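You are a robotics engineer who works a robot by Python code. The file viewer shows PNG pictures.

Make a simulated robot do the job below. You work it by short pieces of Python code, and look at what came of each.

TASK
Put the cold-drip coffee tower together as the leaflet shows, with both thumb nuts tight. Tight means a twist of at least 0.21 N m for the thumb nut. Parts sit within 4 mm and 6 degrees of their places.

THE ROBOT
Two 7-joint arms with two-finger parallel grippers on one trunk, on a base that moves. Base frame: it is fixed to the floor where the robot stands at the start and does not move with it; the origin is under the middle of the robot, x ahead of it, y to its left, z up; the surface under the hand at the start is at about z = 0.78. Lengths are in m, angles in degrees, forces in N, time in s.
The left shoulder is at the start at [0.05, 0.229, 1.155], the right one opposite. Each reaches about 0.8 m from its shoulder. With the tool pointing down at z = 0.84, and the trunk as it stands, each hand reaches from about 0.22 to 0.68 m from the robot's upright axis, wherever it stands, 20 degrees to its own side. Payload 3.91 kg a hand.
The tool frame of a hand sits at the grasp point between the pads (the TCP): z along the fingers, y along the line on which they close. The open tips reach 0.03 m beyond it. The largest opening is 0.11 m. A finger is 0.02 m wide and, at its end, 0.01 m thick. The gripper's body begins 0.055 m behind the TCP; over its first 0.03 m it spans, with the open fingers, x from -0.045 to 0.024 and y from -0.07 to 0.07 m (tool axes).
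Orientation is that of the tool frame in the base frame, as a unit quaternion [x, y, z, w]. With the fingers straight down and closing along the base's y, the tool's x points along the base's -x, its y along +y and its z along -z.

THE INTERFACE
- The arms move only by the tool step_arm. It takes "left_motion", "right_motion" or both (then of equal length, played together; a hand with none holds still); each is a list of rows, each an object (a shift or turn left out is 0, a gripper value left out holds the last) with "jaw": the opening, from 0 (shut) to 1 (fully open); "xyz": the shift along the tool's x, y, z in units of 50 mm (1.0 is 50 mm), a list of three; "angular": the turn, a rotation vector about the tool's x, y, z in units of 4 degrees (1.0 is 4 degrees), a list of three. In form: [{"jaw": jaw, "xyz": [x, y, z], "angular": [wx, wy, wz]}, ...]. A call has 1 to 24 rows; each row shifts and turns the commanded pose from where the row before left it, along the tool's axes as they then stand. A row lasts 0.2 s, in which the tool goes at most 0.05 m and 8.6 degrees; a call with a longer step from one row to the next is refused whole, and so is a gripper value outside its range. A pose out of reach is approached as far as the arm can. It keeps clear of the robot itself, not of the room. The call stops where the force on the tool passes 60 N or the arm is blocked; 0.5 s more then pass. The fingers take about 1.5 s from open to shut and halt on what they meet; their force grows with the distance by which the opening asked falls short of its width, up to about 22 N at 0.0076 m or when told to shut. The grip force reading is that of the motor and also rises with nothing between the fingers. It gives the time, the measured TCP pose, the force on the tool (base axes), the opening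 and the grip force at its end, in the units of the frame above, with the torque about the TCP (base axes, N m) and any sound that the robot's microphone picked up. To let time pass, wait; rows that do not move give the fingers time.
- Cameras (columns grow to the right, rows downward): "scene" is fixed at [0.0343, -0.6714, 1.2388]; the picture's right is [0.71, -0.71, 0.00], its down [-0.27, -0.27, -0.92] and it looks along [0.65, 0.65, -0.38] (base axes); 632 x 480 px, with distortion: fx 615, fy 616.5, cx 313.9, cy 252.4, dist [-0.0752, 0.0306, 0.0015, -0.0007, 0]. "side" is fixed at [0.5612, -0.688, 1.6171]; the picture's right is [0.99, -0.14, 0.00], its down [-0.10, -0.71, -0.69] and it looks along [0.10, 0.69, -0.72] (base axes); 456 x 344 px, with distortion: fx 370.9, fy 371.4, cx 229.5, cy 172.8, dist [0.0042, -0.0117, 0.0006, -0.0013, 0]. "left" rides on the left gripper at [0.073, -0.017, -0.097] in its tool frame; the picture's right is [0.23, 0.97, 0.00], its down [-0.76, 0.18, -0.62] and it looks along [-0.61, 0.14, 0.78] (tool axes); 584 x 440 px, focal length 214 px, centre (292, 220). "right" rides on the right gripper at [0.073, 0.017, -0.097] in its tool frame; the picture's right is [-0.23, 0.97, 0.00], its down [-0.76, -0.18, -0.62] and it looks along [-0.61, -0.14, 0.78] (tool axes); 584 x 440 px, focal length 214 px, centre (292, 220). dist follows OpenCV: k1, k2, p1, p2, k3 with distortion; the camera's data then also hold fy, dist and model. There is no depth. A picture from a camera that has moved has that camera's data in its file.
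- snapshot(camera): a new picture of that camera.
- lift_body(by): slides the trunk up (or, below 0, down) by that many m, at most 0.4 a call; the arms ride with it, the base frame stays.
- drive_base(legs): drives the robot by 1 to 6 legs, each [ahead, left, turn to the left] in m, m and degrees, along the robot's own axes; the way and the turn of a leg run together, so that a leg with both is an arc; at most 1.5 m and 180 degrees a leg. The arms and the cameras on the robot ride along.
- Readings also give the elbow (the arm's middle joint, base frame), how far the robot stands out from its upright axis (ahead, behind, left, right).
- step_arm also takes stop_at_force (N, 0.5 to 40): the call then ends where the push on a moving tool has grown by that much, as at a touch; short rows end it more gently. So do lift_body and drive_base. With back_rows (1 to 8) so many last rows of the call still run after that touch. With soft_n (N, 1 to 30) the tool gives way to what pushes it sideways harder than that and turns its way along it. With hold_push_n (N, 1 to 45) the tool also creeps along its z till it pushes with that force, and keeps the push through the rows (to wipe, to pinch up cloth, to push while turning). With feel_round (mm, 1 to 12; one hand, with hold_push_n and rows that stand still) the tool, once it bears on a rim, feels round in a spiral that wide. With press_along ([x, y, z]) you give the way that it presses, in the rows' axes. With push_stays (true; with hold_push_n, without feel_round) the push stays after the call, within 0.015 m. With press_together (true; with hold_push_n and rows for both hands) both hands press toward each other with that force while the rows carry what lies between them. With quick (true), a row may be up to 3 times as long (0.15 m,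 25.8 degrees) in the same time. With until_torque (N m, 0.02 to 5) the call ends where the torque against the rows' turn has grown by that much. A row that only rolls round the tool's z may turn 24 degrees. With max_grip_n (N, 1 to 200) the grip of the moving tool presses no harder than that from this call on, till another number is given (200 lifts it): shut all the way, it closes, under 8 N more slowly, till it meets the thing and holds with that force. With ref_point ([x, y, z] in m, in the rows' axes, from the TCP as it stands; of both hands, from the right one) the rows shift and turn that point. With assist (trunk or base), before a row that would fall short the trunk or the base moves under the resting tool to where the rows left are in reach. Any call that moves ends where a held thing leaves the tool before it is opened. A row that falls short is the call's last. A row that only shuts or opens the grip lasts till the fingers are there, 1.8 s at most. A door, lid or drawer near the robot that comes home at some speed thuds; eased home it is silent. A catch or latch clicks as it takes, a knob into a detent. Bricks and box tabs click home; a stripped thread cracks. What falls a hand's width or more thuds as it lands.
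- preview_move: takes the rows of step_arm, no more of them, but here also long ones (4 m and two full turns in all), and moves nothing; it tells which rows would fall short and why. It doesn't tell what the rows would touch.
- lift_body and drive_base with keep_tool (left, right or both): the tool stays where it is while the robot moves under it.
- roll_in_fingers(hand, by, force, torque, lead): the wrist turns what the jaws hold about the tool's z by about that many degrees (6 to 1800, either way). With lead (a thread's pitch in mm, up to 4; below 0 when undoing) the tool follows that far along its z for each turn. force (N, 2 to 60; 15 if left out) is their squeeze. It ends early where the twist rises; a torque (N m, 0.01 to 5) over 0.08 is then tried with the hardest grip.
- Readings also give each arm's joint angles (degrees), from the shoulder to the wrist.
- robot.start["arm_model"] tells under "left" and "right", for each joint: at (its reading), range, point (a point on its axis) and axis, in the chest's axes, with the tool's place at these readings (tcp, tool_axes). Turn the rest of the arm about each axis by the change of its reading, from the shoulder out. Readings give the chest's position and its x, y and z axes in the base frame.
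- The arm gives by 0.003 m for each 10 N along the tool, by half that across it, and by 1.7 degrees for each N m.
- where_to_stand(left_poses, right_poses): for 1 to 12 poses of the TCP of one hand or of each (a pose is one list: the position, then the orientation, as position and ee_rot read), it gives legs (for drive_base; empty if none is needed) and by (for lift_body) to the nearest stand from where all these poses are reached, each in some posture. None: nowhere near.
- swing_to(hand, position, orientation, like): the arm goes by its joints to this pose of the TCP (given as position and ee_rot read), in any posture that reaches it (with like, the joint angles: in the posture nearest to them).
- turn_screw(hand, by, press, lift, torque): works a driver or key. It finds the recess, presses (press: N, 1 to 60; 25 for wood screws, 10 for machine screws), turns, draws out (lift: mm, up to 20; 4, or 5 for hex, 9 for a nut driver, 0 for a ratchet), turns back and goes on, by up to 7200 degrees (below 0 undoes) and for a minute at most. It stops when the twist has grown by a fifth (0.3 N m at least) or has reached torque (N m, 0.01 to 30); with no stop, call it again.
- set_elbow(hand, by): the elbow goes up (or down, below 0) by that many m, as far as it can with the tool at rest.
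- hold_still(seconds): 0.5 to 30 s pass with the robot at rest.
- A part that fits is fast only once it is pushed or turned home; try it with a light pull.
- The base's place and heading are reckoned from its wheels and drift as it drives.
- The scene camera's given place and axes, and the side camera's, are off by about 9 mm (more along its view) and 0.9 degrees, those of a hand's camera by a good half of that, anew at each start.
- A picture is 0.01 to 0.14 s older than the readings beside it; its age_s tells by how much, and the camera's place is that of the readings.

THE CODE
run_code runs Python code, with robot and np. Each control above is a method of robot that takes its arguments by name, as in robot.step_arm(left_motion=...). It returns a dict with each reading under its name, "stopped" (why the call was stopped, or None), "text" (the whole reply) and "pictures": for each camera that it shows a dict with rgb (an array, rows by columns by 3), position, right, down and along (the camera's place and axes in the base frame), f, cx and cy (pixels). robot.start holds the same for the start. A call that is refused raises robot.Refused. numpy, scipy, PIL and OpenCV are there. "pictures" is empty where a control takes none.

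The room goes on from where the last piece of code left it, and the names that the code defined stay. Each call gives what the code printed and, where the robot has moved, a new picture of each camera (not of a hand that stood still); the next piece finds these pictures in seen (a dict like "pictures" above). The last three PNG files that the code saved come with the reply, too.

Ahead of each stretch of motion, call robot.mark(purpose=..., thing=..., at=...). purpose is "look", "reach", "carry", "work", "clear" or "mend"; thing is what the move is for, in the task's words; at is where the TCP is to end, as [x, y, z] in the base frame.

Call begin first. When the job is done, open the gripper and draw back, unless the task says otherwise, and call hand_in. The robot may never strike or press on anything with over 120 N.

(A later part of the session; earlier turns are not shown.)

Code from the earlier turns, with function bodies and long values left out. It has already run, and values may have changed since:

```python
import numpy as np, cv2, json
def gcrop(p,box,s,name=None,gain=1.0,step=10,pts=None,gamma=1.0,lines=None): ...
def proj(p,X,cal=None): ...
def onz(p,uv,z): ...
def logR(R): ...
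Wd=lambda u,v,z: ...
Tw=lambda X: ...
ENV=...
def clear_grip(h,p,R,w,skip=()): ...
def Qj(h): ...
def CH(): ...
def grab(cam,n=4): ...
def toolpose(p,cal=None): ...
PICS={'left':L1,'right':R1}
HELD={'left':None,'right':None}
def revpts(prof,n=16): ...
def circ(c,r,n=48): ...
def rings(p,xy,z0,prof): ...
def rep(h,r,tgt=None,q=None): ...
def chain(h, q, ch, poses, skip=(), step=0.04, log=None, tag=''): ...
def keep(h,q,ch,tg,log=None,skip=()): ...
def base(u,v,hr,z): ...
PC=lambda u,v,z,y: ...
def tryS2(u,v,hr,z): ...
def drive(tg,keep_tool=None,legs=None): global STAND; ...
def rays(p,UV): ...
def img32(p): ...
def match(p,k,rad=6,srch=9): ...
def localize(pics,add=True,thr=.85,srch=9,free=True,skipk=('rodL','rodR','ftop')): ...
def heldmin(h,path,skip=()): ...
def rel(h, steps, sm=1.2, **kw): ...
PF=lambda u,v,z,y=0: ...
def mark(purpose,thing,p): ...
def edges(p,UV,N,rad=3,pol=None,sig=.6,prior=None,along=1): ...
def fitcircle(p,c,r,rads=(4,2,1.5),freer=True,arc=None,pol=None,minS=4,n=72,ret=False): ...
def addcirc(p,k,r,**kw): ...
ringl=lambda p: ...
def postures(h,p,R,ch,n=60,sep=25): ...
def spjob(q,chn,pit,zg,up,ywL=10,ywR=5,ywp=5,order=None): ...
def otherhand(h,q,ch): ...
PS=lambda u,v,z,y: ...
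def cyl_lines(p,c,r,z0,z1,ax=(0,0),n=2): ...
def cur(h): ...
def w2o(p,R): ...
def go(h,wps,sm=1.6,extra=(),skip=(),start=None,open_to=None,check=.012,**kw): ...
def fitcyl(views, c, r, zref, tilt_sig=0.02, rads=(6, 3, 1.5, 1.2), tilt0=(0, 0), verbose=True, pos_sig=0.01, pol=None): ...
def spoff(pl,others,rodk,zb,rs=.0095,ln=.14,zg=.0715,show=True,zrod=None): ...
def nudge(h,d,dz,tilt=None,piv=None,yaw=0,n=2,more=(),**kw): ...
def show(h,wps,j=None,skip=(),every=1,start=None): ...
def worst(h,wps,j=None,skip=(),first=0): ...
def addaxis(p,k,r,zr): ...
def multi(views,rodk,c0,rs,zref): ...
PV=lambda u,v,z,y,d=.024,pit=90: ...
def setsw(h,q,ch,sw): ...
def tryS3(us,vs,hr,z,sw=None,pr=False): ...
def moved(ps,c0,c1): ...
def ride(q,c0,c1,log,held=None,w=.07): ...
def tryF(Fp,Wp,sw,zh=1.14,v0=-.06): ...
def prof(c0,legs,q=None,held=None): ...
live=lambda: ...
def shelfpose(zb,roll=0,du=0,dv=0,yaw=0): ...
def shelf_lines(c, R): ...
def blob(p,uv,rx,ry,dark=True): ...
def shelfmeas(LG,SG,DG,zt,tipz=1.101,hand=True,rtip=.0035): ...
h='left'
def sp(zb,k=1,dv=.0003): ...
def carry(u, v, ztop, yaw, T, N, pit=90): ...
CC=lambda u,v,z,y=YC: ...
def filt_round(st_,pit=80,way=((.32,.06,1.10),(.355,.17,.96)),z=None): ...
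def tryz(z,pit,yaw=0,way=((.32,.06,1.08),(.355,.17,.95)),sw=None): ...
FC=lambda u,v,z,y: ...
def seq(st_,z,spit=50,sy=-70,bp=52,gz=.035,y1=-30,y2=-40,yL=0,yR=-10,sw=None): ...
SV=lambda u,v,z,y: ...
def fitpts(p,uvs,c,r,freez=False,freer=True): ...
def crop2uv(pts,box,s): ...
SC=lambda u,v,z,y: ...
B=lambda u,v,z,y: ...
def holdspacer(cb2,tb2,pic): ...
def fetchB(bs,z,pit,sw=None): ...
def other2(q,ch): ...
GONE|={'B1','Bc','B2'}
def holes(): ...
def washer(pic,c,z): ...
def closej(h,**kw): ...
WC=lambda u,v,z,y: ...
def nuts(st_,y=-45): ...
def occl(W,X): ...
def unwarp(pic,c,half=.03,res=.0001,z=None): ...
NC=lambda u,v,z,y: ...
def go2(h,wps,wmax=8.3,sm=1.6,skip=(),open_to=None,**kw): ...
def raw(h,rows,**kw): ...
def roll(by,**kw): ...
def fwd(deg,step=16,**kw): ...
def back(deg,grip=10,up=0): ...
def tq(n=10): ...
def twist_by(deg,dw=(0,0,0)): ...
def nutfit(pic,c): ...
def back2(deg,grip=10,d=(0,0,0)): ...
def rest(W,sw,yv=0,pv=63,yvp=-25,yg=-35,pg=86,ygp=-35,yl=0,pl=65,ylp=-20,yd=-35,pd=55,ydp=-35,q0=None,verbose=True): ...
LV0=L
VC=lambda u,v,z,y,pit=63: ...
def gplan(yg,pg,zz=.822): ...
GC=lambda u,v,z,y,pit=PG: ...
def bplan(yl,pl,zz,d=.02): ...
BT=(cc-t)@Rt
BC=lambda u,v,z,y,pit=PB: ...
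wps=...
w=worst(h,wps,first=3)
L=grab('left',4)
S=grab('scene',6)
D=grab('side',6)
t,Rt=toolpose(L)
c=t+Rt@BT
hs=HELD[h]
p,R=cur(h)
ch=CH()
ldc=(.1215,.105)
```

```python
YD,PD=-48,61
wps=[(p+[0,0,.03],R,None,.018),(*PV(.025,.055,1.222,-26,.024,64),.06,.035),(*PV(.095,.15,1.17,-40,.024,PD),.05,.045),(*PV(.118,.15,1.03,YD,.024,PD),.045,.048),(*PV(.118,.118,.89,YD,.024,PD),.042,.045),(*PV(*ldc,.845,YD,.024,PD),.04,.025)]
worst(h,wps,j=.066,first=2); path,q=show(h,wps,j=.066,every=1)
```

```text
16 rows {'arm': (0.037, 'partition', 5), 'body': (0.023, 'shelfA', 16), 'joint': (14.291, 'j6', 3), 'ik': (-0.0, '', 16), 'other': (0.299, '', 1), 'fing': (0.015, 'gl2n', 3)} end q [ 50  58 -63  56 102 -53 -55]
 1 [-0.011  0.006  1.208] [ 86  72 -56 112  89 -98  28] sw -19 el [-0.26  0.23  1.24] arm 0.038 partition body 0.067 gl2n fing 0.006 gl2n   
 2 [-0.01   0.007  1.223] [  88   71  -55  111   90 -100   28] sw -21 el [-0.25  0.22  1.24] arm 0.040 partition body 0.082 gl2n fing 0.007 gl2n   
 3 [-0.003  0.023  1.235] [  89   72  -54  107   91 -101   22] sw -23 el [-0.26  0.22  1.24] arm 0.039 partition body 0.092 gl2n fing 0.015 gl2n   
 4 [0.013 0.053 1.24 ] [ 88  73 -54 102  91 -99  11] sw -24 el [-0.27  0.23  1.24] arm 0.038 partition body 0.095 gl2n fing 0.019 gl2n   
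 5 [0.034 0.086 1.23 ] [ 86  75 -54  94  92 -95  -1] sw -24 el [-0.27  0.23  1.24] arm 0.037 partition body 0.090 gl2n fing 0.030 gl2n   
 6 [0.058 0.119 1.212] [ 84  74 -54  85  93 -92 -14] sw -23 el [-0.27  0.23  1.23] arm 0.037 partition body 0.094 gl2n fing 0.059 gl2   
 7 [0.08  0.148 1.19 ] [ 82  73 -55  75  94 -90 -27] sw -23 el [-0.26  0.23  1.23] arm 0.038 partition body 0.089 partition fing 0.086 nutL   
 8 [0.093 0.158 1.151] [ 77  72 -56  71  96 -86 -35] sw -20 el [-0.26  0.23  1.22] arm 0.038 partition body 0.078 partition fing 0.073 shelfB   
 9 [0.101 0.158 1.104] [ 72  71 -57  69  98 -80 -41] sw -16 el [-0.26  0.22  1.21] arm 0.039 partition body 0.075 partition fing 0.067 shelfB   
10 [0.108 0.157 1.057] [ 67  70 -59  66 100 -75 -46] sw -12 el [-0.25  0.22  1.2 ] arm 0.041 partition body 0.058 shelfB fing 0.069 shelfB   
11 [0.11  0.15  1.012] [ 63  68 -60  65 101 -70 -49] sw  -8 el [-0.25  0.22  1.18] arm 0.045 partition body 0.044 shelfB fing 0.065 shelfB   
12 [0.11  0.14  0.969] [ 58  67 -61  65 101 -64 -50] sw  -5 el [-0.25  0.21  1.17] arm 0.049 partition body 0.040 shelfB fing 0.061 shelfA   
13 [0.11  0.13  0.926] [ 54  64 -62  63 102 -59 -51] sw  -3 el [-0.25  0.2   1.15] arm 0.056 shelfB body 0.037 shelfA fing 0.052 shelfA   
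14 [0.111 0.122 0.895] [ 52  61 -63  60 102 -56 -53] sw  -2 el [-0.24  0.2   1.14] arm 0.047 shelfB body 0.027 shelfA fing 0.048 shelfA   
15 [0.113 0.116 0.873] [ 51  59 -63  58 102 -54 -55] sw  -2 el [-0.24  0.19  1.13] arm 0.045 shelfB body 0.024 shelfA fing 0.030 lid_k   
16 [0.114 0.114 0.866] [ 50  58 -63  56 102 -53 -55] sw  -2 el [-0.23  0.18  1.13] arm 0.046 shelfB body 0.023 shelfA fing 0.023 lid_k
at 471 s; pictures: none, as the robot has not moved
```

```python
YD,PD=-54,61
wps=[(p+[0,0,.036],R,None,.018),(*PV(.025,.055,1.226,-27,.024,64),.062,.035),(*PV(.095,.15,1.17,-44,.024,PD),.05,.045),(*PV(.12,.145,1.03,YD,.024,PD),.045,.048),(*PV(.121,.118,.89,YD,.024,PD),.042,.045),(*PV(*ldc,.842,YD,.024,PD),.04,.025)]
w=worst(h,wps,j=.066,first=2); assert w['arm']>.03 and w['body']>.024 and w['fing']>.012
mark('reach','lid',PV(*ldc,.8065,YD,.024,PD)[0])
r=go(h,wps,open_to=.066)
L=grab('left',4); PICS[h]=L; S=grab('scene',6); D=grab('side',6)
c=Wd(*ldc,.8116); uv=proj(L,c[None])[0]; print(uv); u0,v0=int(uv[0]),int(uv[1])
gcrop(L,(u0-45,v0-55,u0+45,v0+25),10,'a.png',gamma=.7,lines=rings(L,c,c[2],[(.0095,0),(.024,-.018)]))
gcrop(S,(210,55,285,130),10,'b.png',gamma=.6)
gcrop(D,(180,45,275,175),7,'c.png',gamma=.6)
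```

```text
17 rows {'arm': (0.037, 'partition', 6), 'body': (0.028, 'shelfA', 17), 'joint': (13.09, 'j6', 3), 'ik': (-0.0, '', 17), 'other': (0.299, '', 1), 'fing': (0.017, 'gl2n', 3)} end q [ 51  56 -61  51 103 -58 -64]
stopped: None | t 475.1 | at [0.1139 0.1138 0.8641] miss [-0.7 -0.6  1.1] deg [ 0.28  0.02 -0.16]
 q [ 49.5  55.6 -58.9  52.  101.7 -58.4 -63.9] sim [ 51.  56. -61.  51. 103. -58. -64.] sw -6 clear 0.054 shelfA chest z 1.2334
 F [-0.2 -0.  -0.3] T [ 0.   -0.01  0.  ] w 0.0395 gf 0.0 {'stops so far': 3}
[298.2421 158.4642]
at 475 s; pictures: scene, left, side, a.png, b.png, c.png
```

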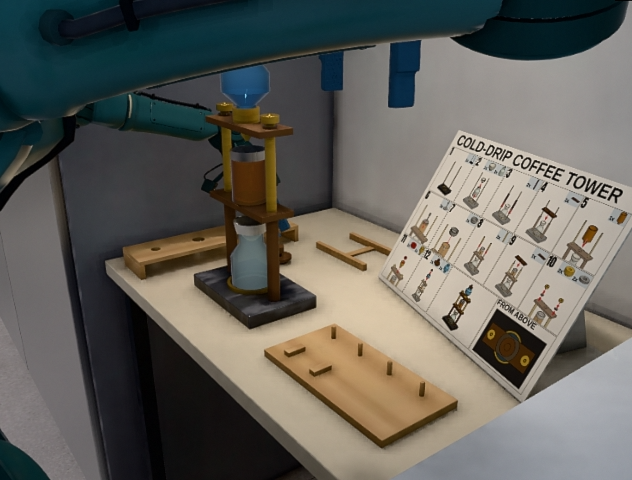

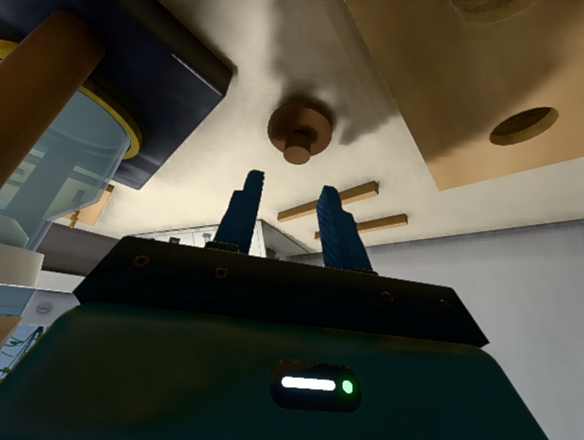

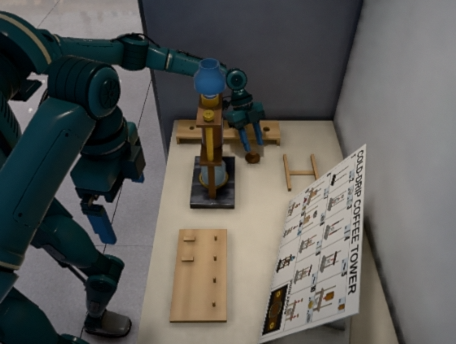

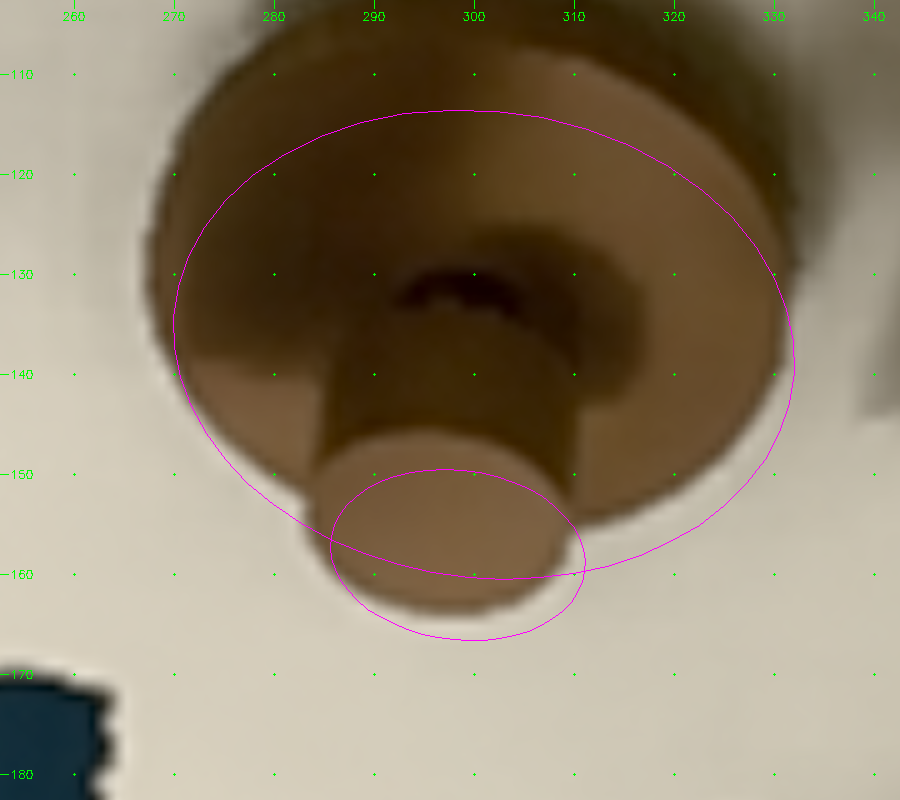

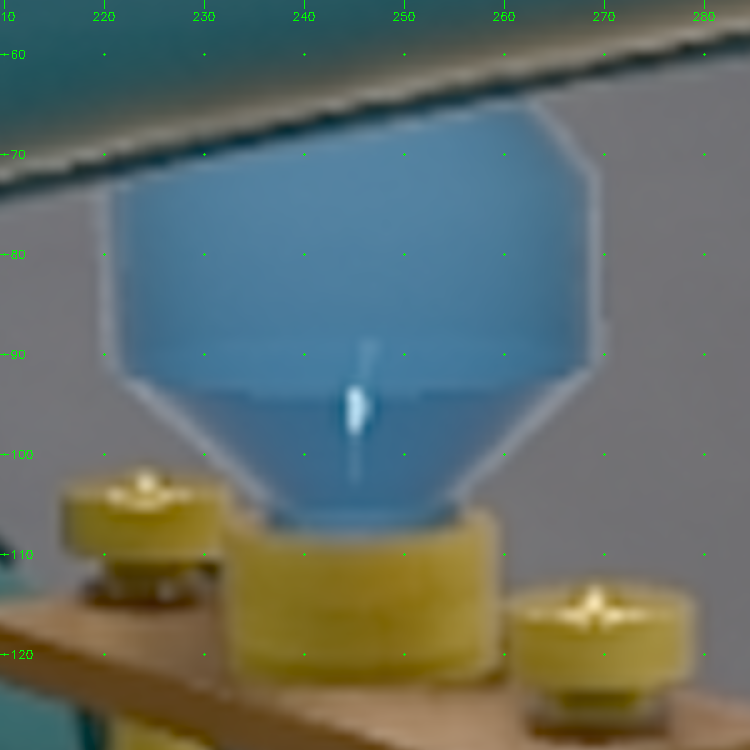

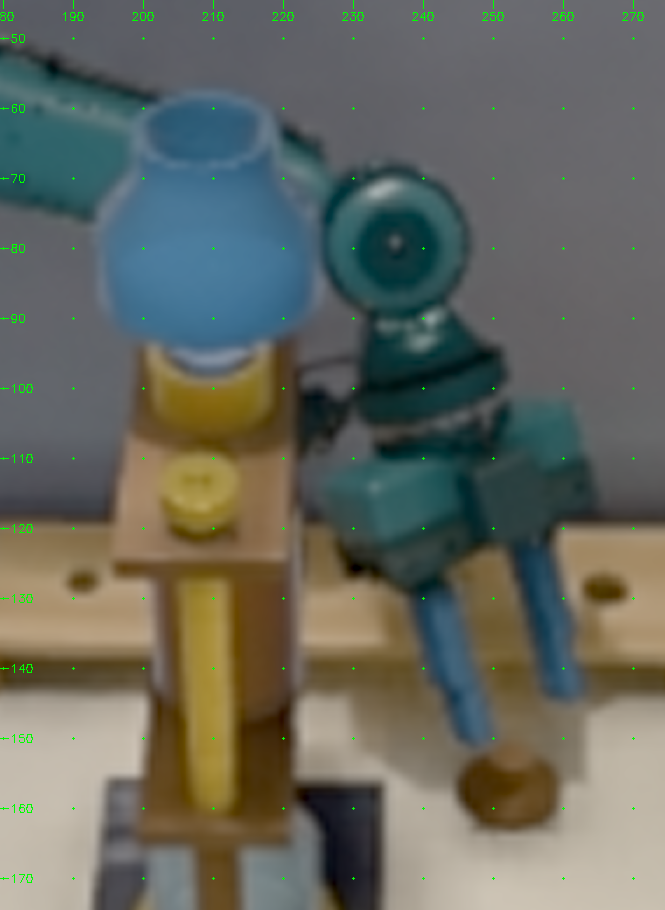

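```python
for z in(.806,.808,.810,.812):
    a1,r1=fitcircle(L,onz(L,(296.5,155),z),.0098,rads=(2,1.5,1.2),minS=1.5)
    a2,r2=fitcircle(LV0,onz(LV0,(52,38),z),.0098,rads=(4,2,1.2),minS=1.5)
    print(z,np.round((Tw(a1)-Tw(a2))*1000,1))
gcrop(LV0,(10,0,160,85),6,'a.png',gamma=.7,lines=[proj(LV0,circ(a2,r2))])
```

```text
circle [0.1227 0.101  0.806 ] moved mm [ 0.3 -0.6] r 0.0104 inl 69/72
  circle [0.1229 0.1001 0.806 ] moved mm [ 2.2 -0.6] r 0.0105 inl 30/72
0.806 [-0.2  0.9  0. ]
  circle [0.1211 0.1027 0.808 ] moved mm [ 0.3 -0.6] r 0.0102 inl 69/72
  circle [0.1211 0.1019 0.808 ] moved mm [ 1.9 -0.8] r 0.0107 inl 31/72
0.808 [-0.   0.8  0. ]
  circle [0.1195 0.1045 0.81  ] moved mm [ 0.3 -0.6] r 0.0100 inl 69/72
  circle [0.1196 0.104  0.81  ] moved mm [ 1.8 -0.8] r 0.0104 inl 31/72
0.81 [-0.2  0.5  0. ]
  circle [0.1179 0.1062 0.812 ] moved mm [ 0.3 -0.6] r 0.0098 inl 69/72
  circle [0.1182 0.1061 0.812 ] moved mm [ 1.8 -0.8] r 0.0102 inl 35/72
0.812 [-0.3  0.1  0. ]
at 475 s; pictures: a.png
```

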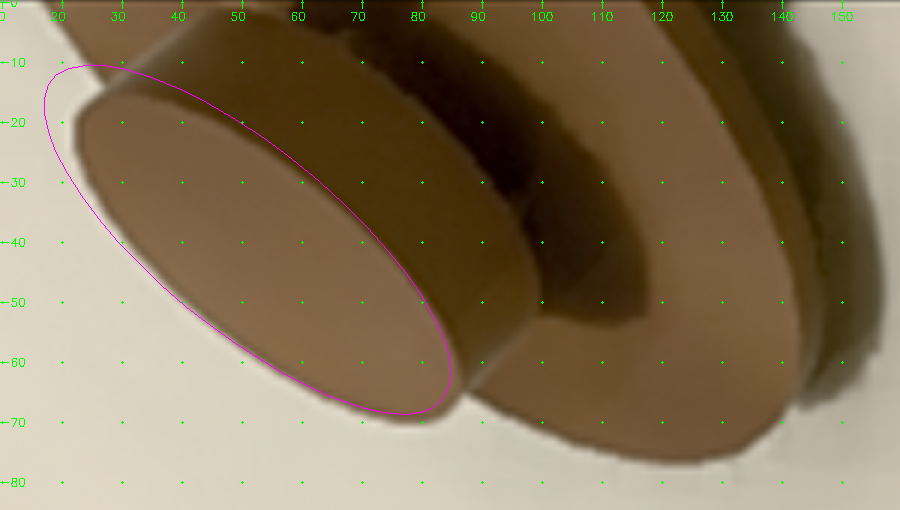

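```python
ck,rk=fitcircle(L,onz(L,(296.5,155),.8105),.01,rads=(2,1.5,1.2),minS=1.5); Lh=L
t,Rt=toolpose(L); off=cur(h)[0]-t
R=PV(0,0,0,YD,0,PD)[1]; pg=np.r_[ck[:2],.8055]-R[:,2]*.024+off*.4
wps=[(pg+[0,0,.012],R,.036,.014),(pg,R,.034,.007)]
worst(h,wps,skip=('lid_k',))
r=go(h,wps,sm=1.3,stop_at_force=3)
L=grab('left',4); PICS[h]=L; D=grab('side',6)
uv=proj(L,ck[None])[0]; u0,v0=int(uv[0]),int(uv[1]); t,Rt=toolpose(L)
for z in(.808,.8105,.813):
    a1,r1=fitcircle(Lh,onz(Lh,(296.5,155),z),.01,rads=(2,1.5,1.2),minS=1.5)
    a2,r2=fitcircle(L,onz(L,uv,z),.01,rads=(3,2,1.2),minS=1.5); print(z,(a2-t)@Rt)
gcrop(L,(u0-55,v0-70,u0+55,v0+25),8,'a.png',gamma=.6,lines=[proj(L,circ(a2,r2))])
gcrop(D,(232,130,272,170),18,'c.png',gamma=.6)
```

```text
circle [0.1191 0.1049 0.8105] moved mm [ 0.3 -0.6] r 0.0099 inl 69/72
6 rows {'arm': (0.053, 'shelfA', 4), 'body': (0.026, 'shelfA', 2), 'fing': (-0.001, 'lid', 6), 'joint': (42.548, 'j4', 6), 'ik': (-0.0, '', 6), 'other': (0.343, '', 1)} end q [ 48  51 -58  45 103 -56 -70]
stopped: None | t 477.2 | at [0.1129 0.1151 0.8274] miss [0.3 0.5 1.2] deg [ 0.24  0.1  -0.16]
 q [ 48.7  51.6 -61.1  44.5 105.1 -55.8 -69.9] sim [ 48.  51. -58.  45. 103. -56. -70.] sw -4 clear 0.054 shelfA chest z 1.2337
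 F [ 0.3 -0.7  0.6] T [-0.02  0.02 -0.01] w 0.0346 gf 0.0 {'stops so far': 3}
  circle [0.1211 0.1027 0.808 ] moved mm [ 0.3 -0.6] r 0.0102 inl 69/72
  circle [0.1243 0.101  0.808 ] moved mm [ 2.1 -0.5] r 0.0104 inl 68/72
0.808 [-0.0062  0.0007  0.0253]
  circle [0.1191 0.1049 0.8105] moved mm [ 0.3 -0.6] r 0.0099 inl 69/72
  circle [0.1211 0.1044 0.8105] moved mm [ 2.1 -0.5] r 0.0101 inl 68/72
0.8105 [-0.0034  0.0001  0.0209]
  circle [0.117 0.107 0.813] moved mm [ 0.3 -0.6] r 0.0097 inl 69/72
  circle [0.1179 0.1078 0.813 ] moved mm [ 2.  -0.5] r 0.0097 inl 68/72
0.813 [-0.0006 -0.0005  0.0165]
at 477 s; pictures: scene, left, side, a.png, c.png
```

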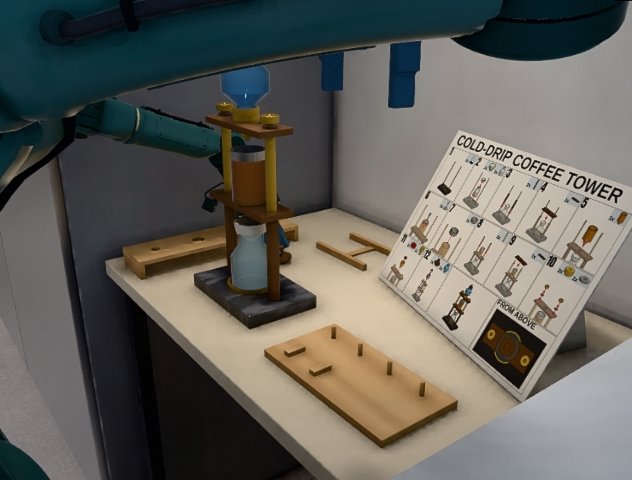

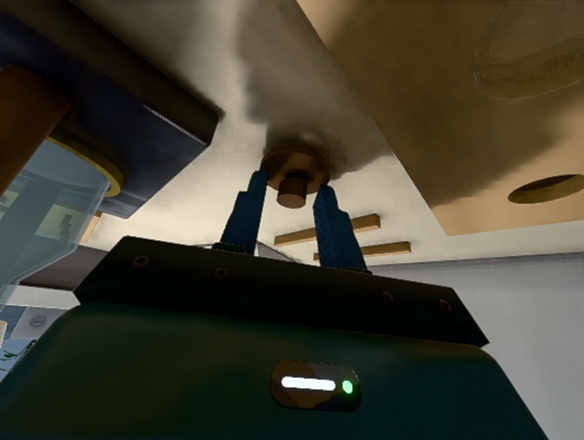

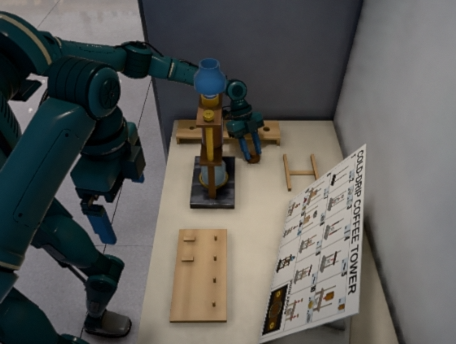

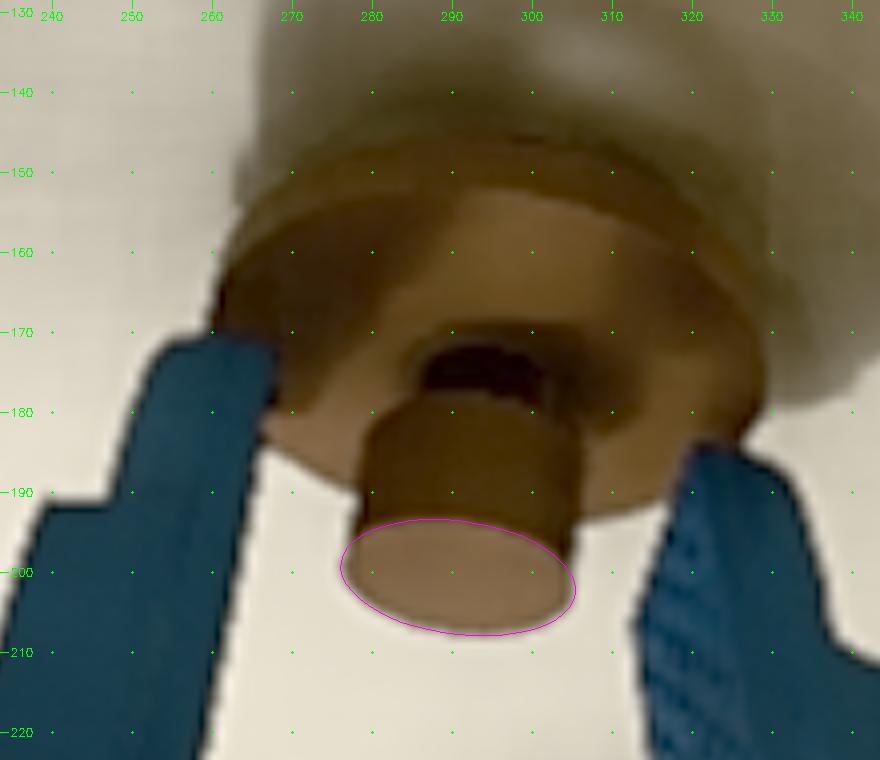

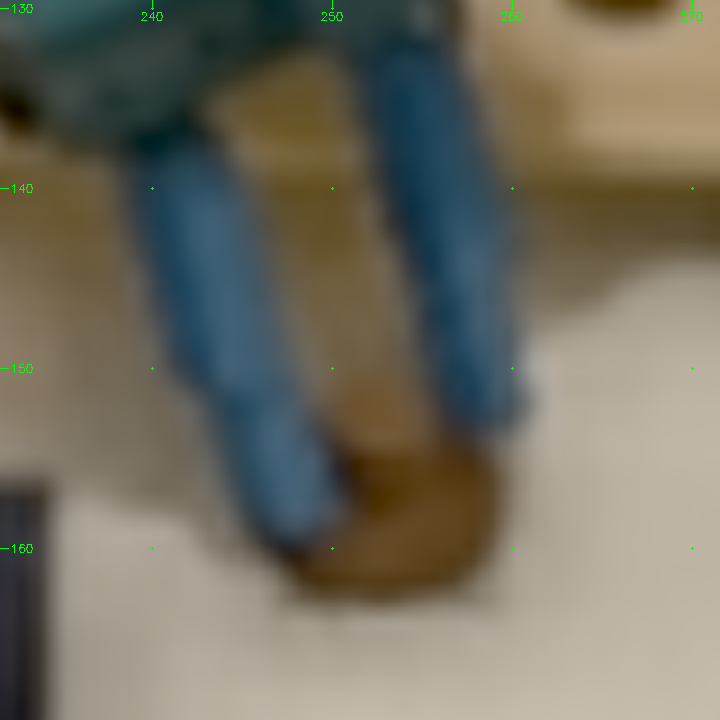

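```python
r=closej(h,max_grip_n=16)
L=grab('left',4); PICS[h]=L; LL0=L; t,Rt=toolpose(L)
ck,rk=fitcircle(L,onz(L,(290.7,200.5),.811),.01,rads=(3,2,1.2),minS=1.5)
for z in(.789,.791,.793): cd,rd=fitcircle(L,np.r_[ck[:2],z],.025,rads=(3,2,1.2),minS=1.5,arc=(60,200))
LT=(ck-t)@Rt; LN=Rt.T@[0,0,1.]; print(LT,LN)
HELD[h]=(revpts([(.01,0),(.01,-.012),(.025,-.019),(.025,-.025),(.02,-.025),(.02,-.031)])+ck-t)@Rt
ENV.pop('lid'); ENV.pop('lid_k'); GONE.add('lid')
LC=lambda u,v,z,y,pit=PD: carry(u,v,z,y,LT,LN,pit)
p,R=cur(h)
wps=[(p+[0,0,.02],R,None,.015),(*LC(.121,.122,.90,YD),None,.04),(*LC(.12,.145,1.04,YD+2),None,.048),(*LC(.10,.14,1.19,-45),None,.048),(*LC(.04,.055,1.245,-35),None,.042),(*LC(.006,.009,1.243,-31),None,.03),(*LC(-.0005,.001,1.232,-30),None,.011)]
worst(h,wps,first=2); path,q=show(h,wps,every=2)
gcrop(L,(u0-55,v0-70,u0+55,v0+25),8,'a.png',gamma=.6,lines=[proj(L,circ(ck,rk))])
```

```text
stopped: None | t 478.5 | at [0.1127 0.1148 0.8268]
 q [ 48.7  51.6 -61.   44.5 105.  -55.9 -69.8] sim None sw -5 clear 0.055 shelfA chest z 1.2338
 F [ 0.5  0.1 -0.4] T [-0.04 -0.01 -0.05] w 0.0191 gf 12.5 {'left_mean force': [0.18, -0.01, 0.13], 'right_mean force': [-0.32, 0.02, 0.01], 'stops so far': 3}
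  circle [0.1201 0.1056 0.811 ] moved mm [-0.   0.3] r 0.0099 inl 63/72
  circle [0.1225 0.1028 0.789 ] moved mm [ 2.3 -2.8] r 0.0264 inl 58/72
  circle [0.1205 0.1049 0.791 ] moved mm [ 0.4 -0.8] r 0.0258 inl 59/72
  circle [0.1185 0.1069 0.793 ] moved mm [-1.6  1.3] r 0.0252 inl 58/72
[-0.0021  0.0001  0.02  ] [-0.481  -0.0002 -0.8767]
17 rows {'arm': (0.038, 'partition', 17), 'body': (0.027, 'shelfA', 2), 'joint': (17.143, 'j6', 14), 'ik': (-0.0, '', 17), 'other': (0.31, '', 17), 'fing': (0.028, 'gl2n', 17), 'held': (0.012, 'gl2n', 17)} end q [ 90  73 -54 110  94 -96  16]
 1 [0.113 0.115 0.831] [ 49  52 -61  46 105 -56 -69] sw  -4 el [-0.22  0.16  1.11] arm 0.053 shelfA body 0.030 shelfA fing 0.020 table held 0.003 table  
 3 [0.113 0.123 0.88 ] [ 52  58 -61  53 104 -59 -63] sw  -4 el [-0.23  0.18  1.13] arm 0.059 shelfB body 0.031 shelfA fing 0.058 rack held 0.045 rack  
 5 [0.114 0.14  0.967] [ 59  64 -60  60 102 -68 -57] sw  -7 el [-0.24  0.2   1.17] arm 0.054 partition body 0.045 shelfB fing 0.076 shelfA held 0.078 shelfA  
 7 [0.111 0.152 1.062] [ 69  68 -59  64 100 -78 -51] sw -14 el [-0.24  0.21  1.2 ] arm 0.042 partition body 0.061 shelfB fing 0.082 shelfB held 0.092 shelfB  
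 9 [0.099 0.15  1.157] [ 80  69 -56  68  96 -89 -40] sw -22 el [-0.25  0.22  1.22] arm 0.042 partition body 0.079 partition fing 0.087 shelfB held 0.078 shelfB  
11 [0.071 0.119 1.225] [ 87  71 -55  78  95 -95 -24] sw -26 el [-0.25  0.22  1.24] arm 0.039 partition body 0.109 gl2n fing 0.085 gl2 held 0.076 gl2  
13 [0.029 0.06  1.258] [ 90  72 -53  95  95 -98  -2] sw -27 el [-0.26  0.23  1.25] arm 0.038 partition body 0.111 gl2n fing 0.044 gl2n held 0.030 gl2n  
15 [-0.003  0.016  1.257] [ 90  72 -53 106  95 -98  13] sw -24 el [-0.26  0.23  1.25] arm 0.038 partition body 0.110 gl2n fing 0.037 gl2n held 0.021 gl2n  
17 [-0.01   0.007  1.248] [ 90  73 -54 110  94 -96  16] sw -23 el [-0.26  0.23  1.24] arm 0.038 partition body 0.102 gl2n fing 0.028 gl2n held 0.012 gl2n
at 479 s; pictures: scene, left, side, a.png
```

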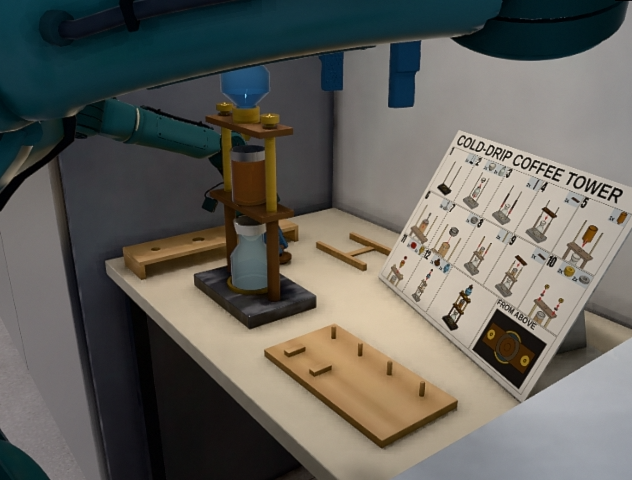

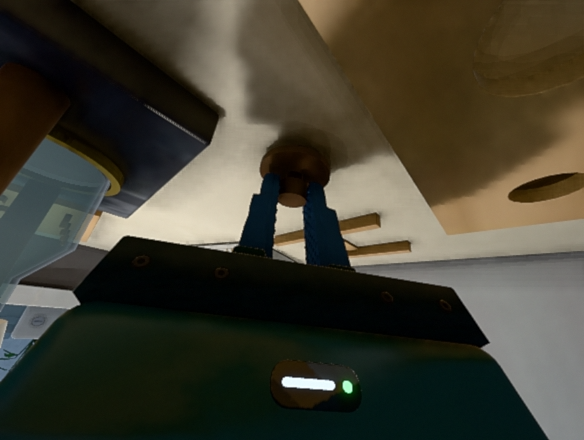

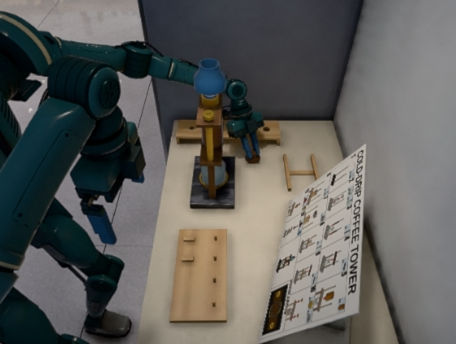

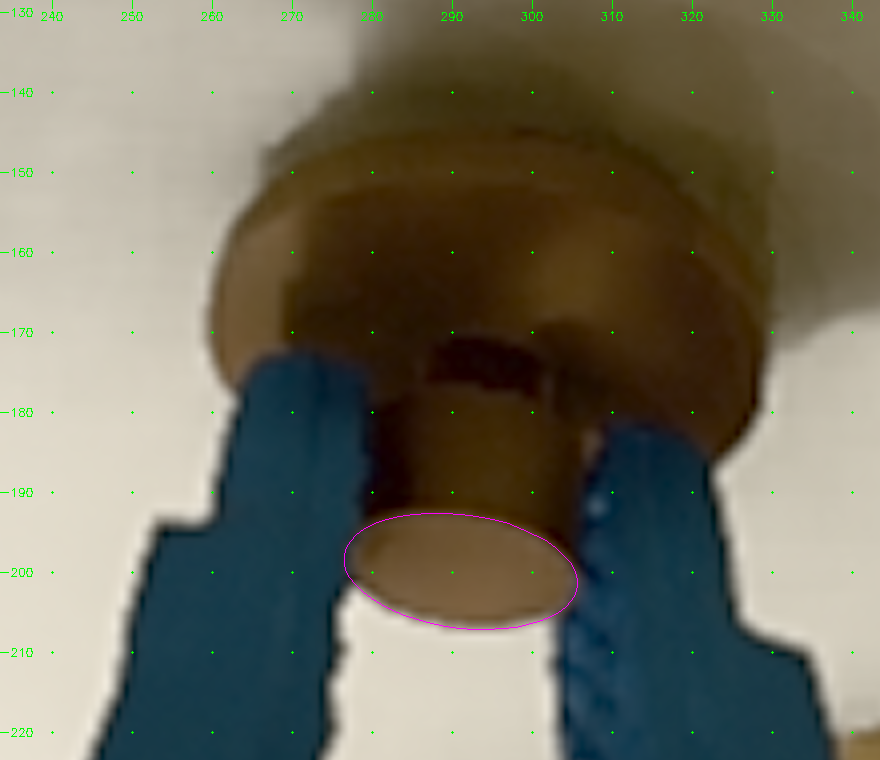

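```python
mark('carry','lid',LC(0,0,1.213,-30)[0])
r=go(h,wps)
L=grab('left',4); PICS[h]=L; D=grab('side',8)
t,Rt=toolpose(L); c=t+Rt@LT; print(Tw(c),Tw(t),Tw(cur(h)[0]))
gm=Wd(-.0005,.001,1.1875)
gcrop(L,(235,100,355,220),8,'a.png',gamma=.6,lines=rings(L,c,c[2],[(.01,0),(.0257,-.0197)])+[proj(L,circ(gm,.024))])
gcrop(D,(185,28,235,85),16,'c.png',gamma=.6)
```

```text
stopped: None | t 482.2 | at [-0.0105  0.0071  1.2475] miss [-0.1  0.4 -1. ] deg [-0.19  0.13 -0.22]
 q [ 88.6  73.4 -52.8 109.7  94.5 -96.   15.8] sim [ 90.  73. -54. 110.  94. -96.  16.] sw -24 clear 0.039 partition chest z 1.2346
 F [ 0.   0.5 -1.1] T [-0.04  0.05 -0.01] w 0.0191 gf 13.4 {'stops so far': 3}
[-0.0002  0.001   1.231 ] [-0.0101  0.0068  1.2475] [-0.0105  0.0068  1.2482]
at 482 s; pictures: scene, left, side, a.png, c.png
```

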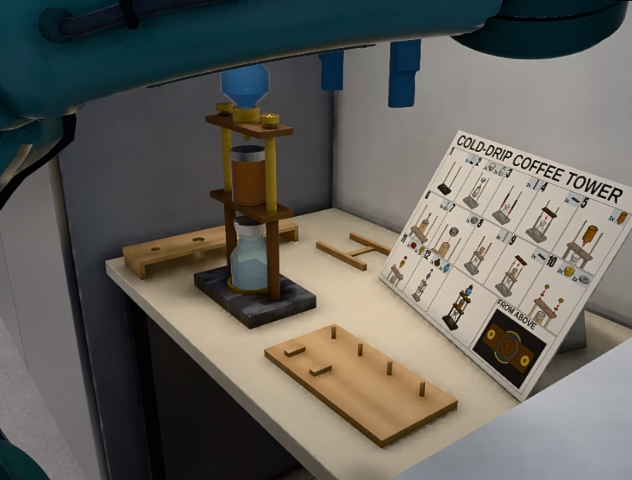

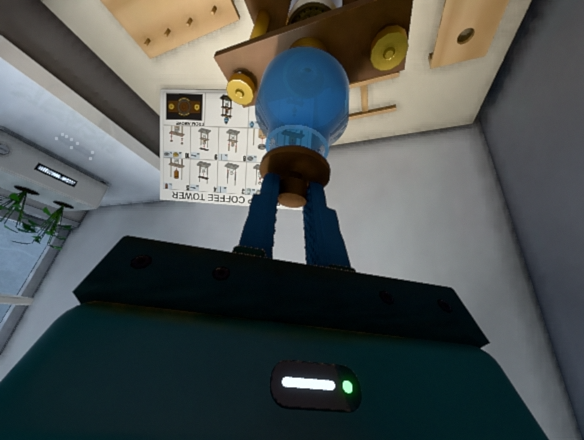

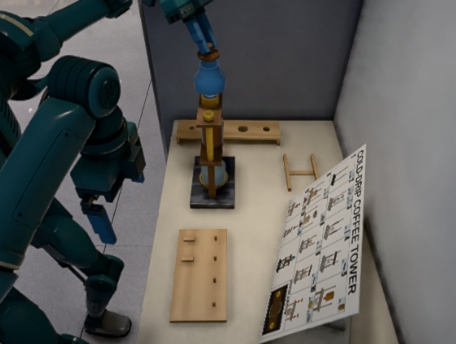

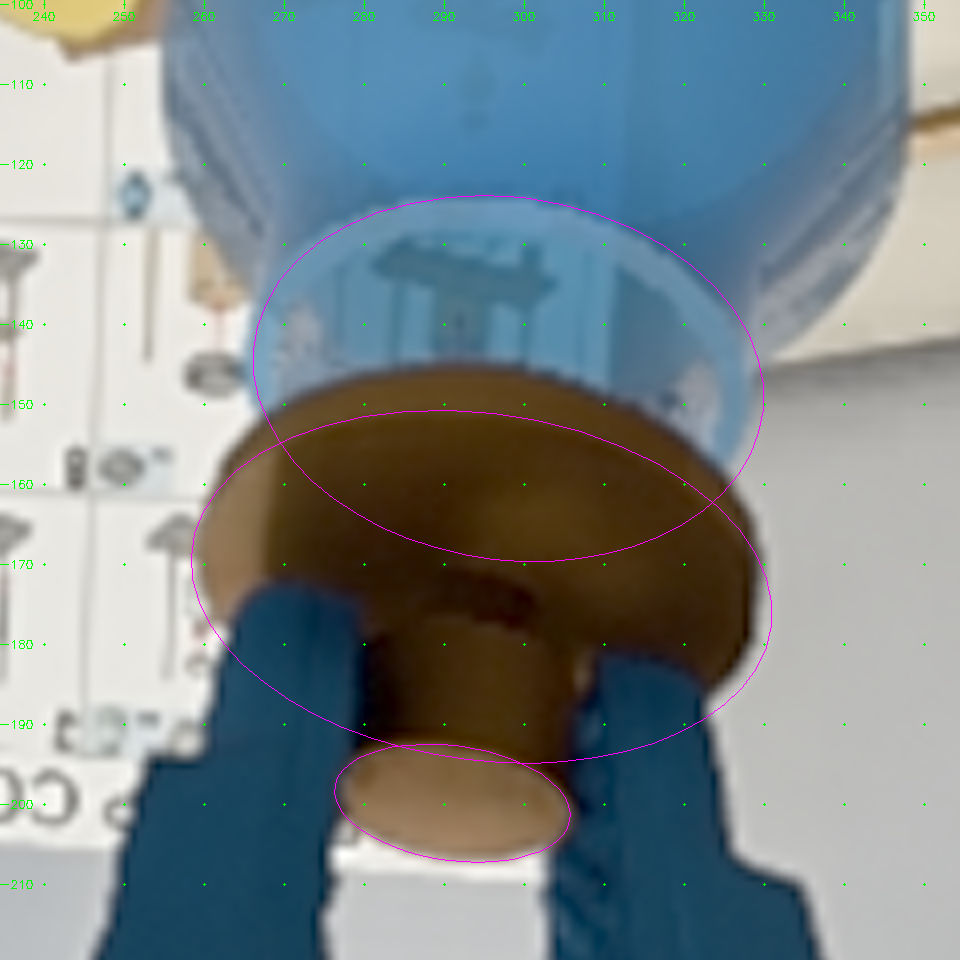

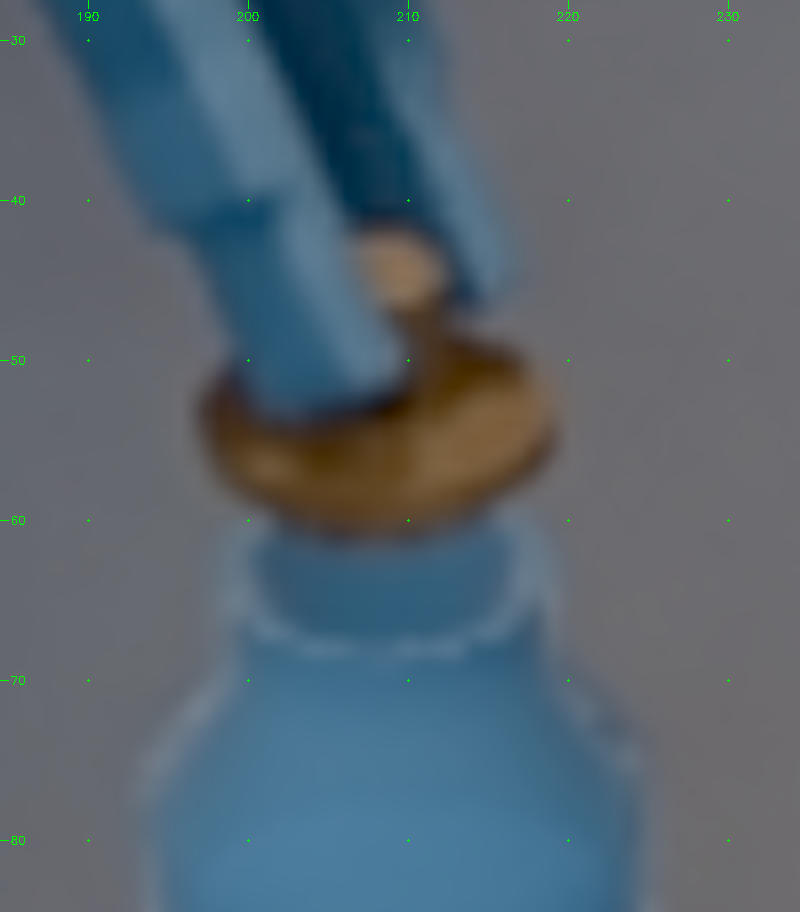

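```python
r=nudge(h,[.0003,-.0003],-.008,n=2,more=[(-.015,.002)],stop_at_force=2.5)
L=grab('left',4); PICS[h]=L; D=grab('side',8); S=grab('scene',6)
t,Rt=toolpose(L); c=t+Rt@LT; print(Tw(c),Tw(t),Tw(cur(h)[0]))
gcrop(L,(235,100,355,220),8,'a.png',gamma=.6,lines=rings(L,c,c[2],[(.01,0)])+[proj(L,circ(gm,.024))])
gcrop(S,(210,55,285,130),10,'b.png',gamma=.6)
gcrop(D,(185,35,235,92),16,'c.png',gamma=.6)
```

```text
stopped: stopped in row 11 (left hand): the force on the tool changed by as much as was asked; the commanded pose now lies on the row's line, as far along as the tool got | t 485.0 | at [-0.0107  0.0066  1.2281] miss [-0.5  0.1  2.9] deg [-0.13  0.08 -0.15]
 q [ 85.7  75.3 -53.4 111.9  93.7 -92.7  15.8] sim [ 86.  76. -54. 112.  94. -92.  16.] sw -21 clear 0.039 partition chest z 1.2346
 F [-0.2  0.6 -0.3] T [-0.05 -0.02  0.01] w 0.0191 gf 12.7 {'stops so far': 3, 'stopped in row 11 (left hand)': "the force on the tool changed by as much as was asked; the commanded pose now lies on the row's line, as far along as the tool got"}
[-0.0012  0.0012  1.2116] [-0.0111  0.007   1.2281] [-0.0107  0.0066  1.2281]
at 485 s; pictures: scene, left, side, a.png, b.png, c.png
```

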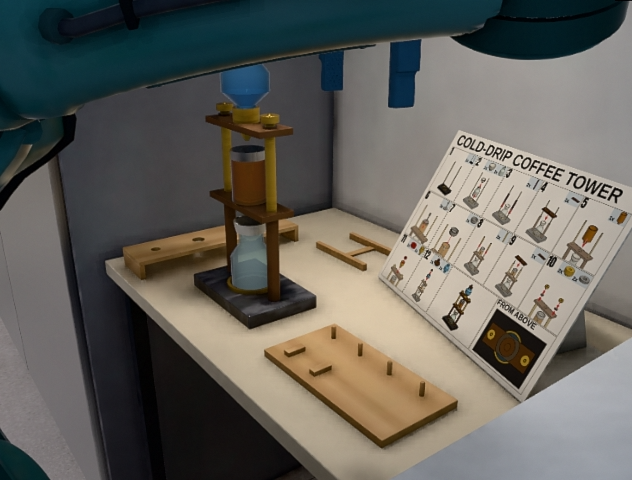

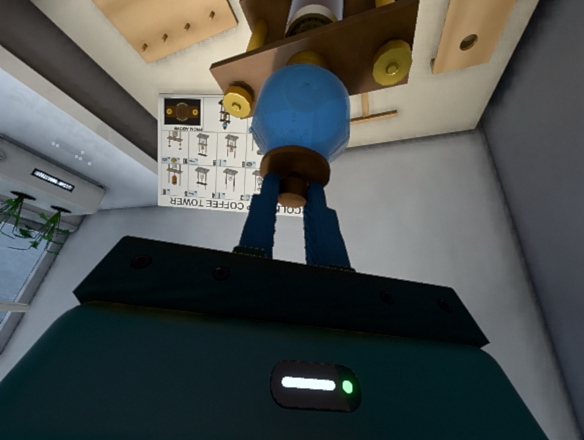

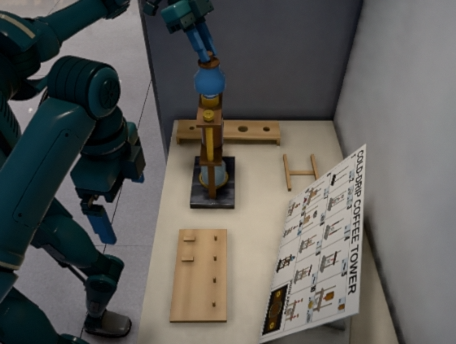

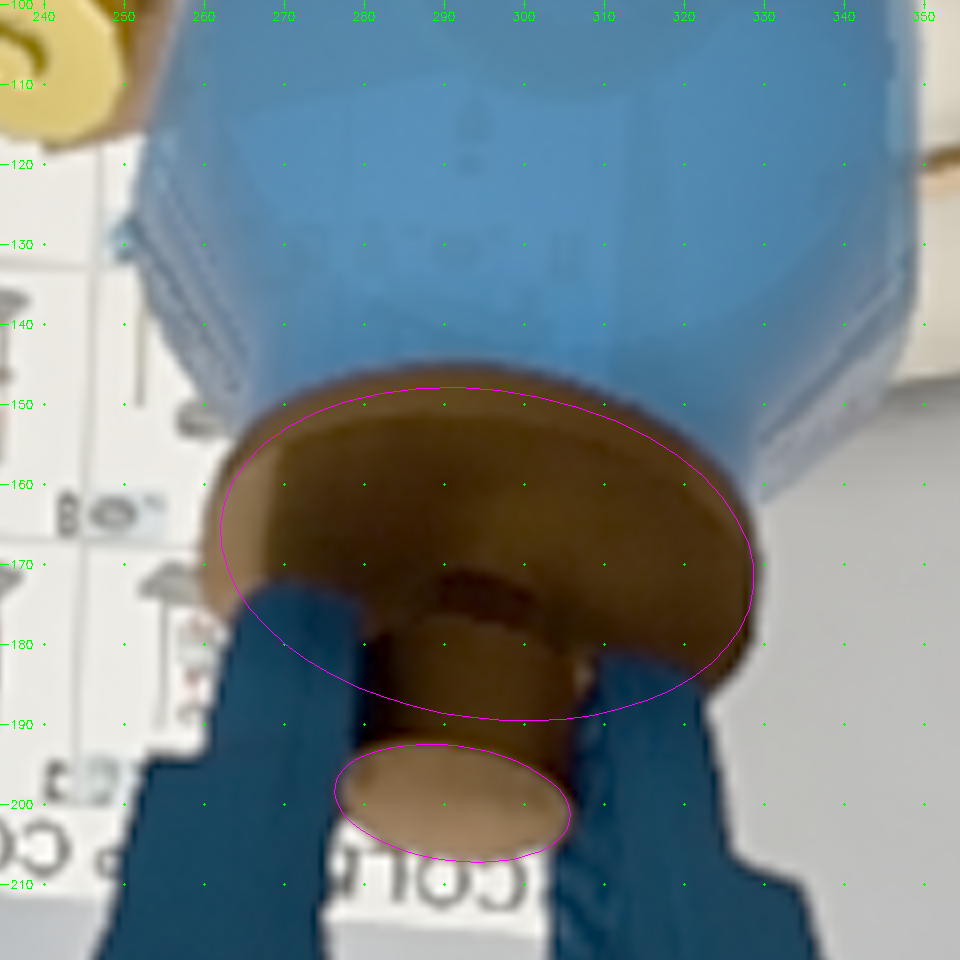

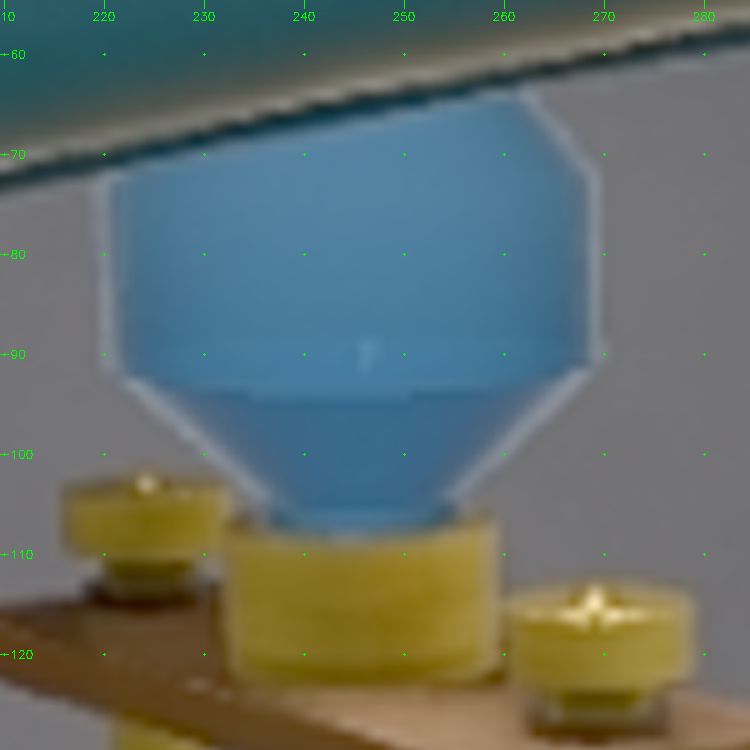

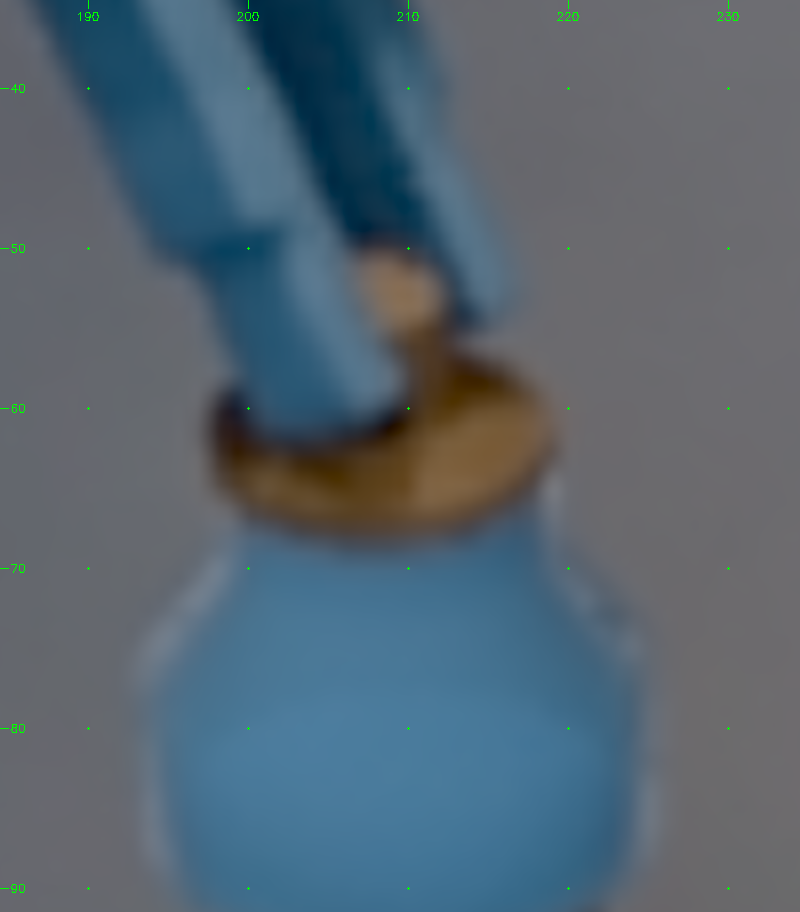

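```python
ENV['lid2']=('c',0,0,.026,1.187,1.193); ENV['lid2k']=('c',0,0,.0105,1.19,1.2125)
p,R=cur(h)
wps=[(p-R[:,2]*.012+[0,0,.016],R,None,.015),(*PV(-.05,.035,1.25,-30,.024,57),.07,.035),(*PV(-.115,.075,1.245,-30,.024,55),.10,.03)]
w=worst(h,wps,j=.042,first=1); assert w['arm']>.03 and w['joint']>5 and w['fing']>.009
mark('clear','lid',wps[-1][0])
r=go(h,wps,open_to=.042)
L=grab('left',6); PICS[h]=L; D=grab('side',8); S=grab('scene',8); Rr_=grab('right',6)
gcrop(S,(170,50,330,335),4,'a.png',gamma=.75,step=0)
gcrop(D,(170,35,250,215),6,'b.png',gamma=.75,step=0)
gcrop(L,(200,0,400,200),5,'c.png',gamma=.7,step=0)
```

```text
8 rows {'arm': (0.039, 'partition', 1), 'body': (0.074, 'lid2k', 1), 'joint': (18.498, 'j6', 3), 'ik': (-0.0, '', 8), 'other': (0.309, '', 1), 'fing': (0.012, 'lid2k', 2)} end q [ 91 105 -49 124 113 -89   5]
stopped: None | t 487.4 | at [-0.1273  0.0813  1.2655] miss [-0.4 -0.6  0.8] deg [ 0.38 -0.21  0.33]
 q [ 89.1 105.1 -47.6 124.  112.7 -88.5   5. ] sim [ 91. 105. -49. 124. 113. -89.   5.] sw -23 clear 0.107 partition chest z 1.2346
 F [-0.1 -0.  -0.3] T [ 0.01 -0.03 -0.01] w 0.0997 gf 0.0 {'stops so far': 3}
at 487 s; pictures: scene, left, side, a.png, b.png, c.png
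```

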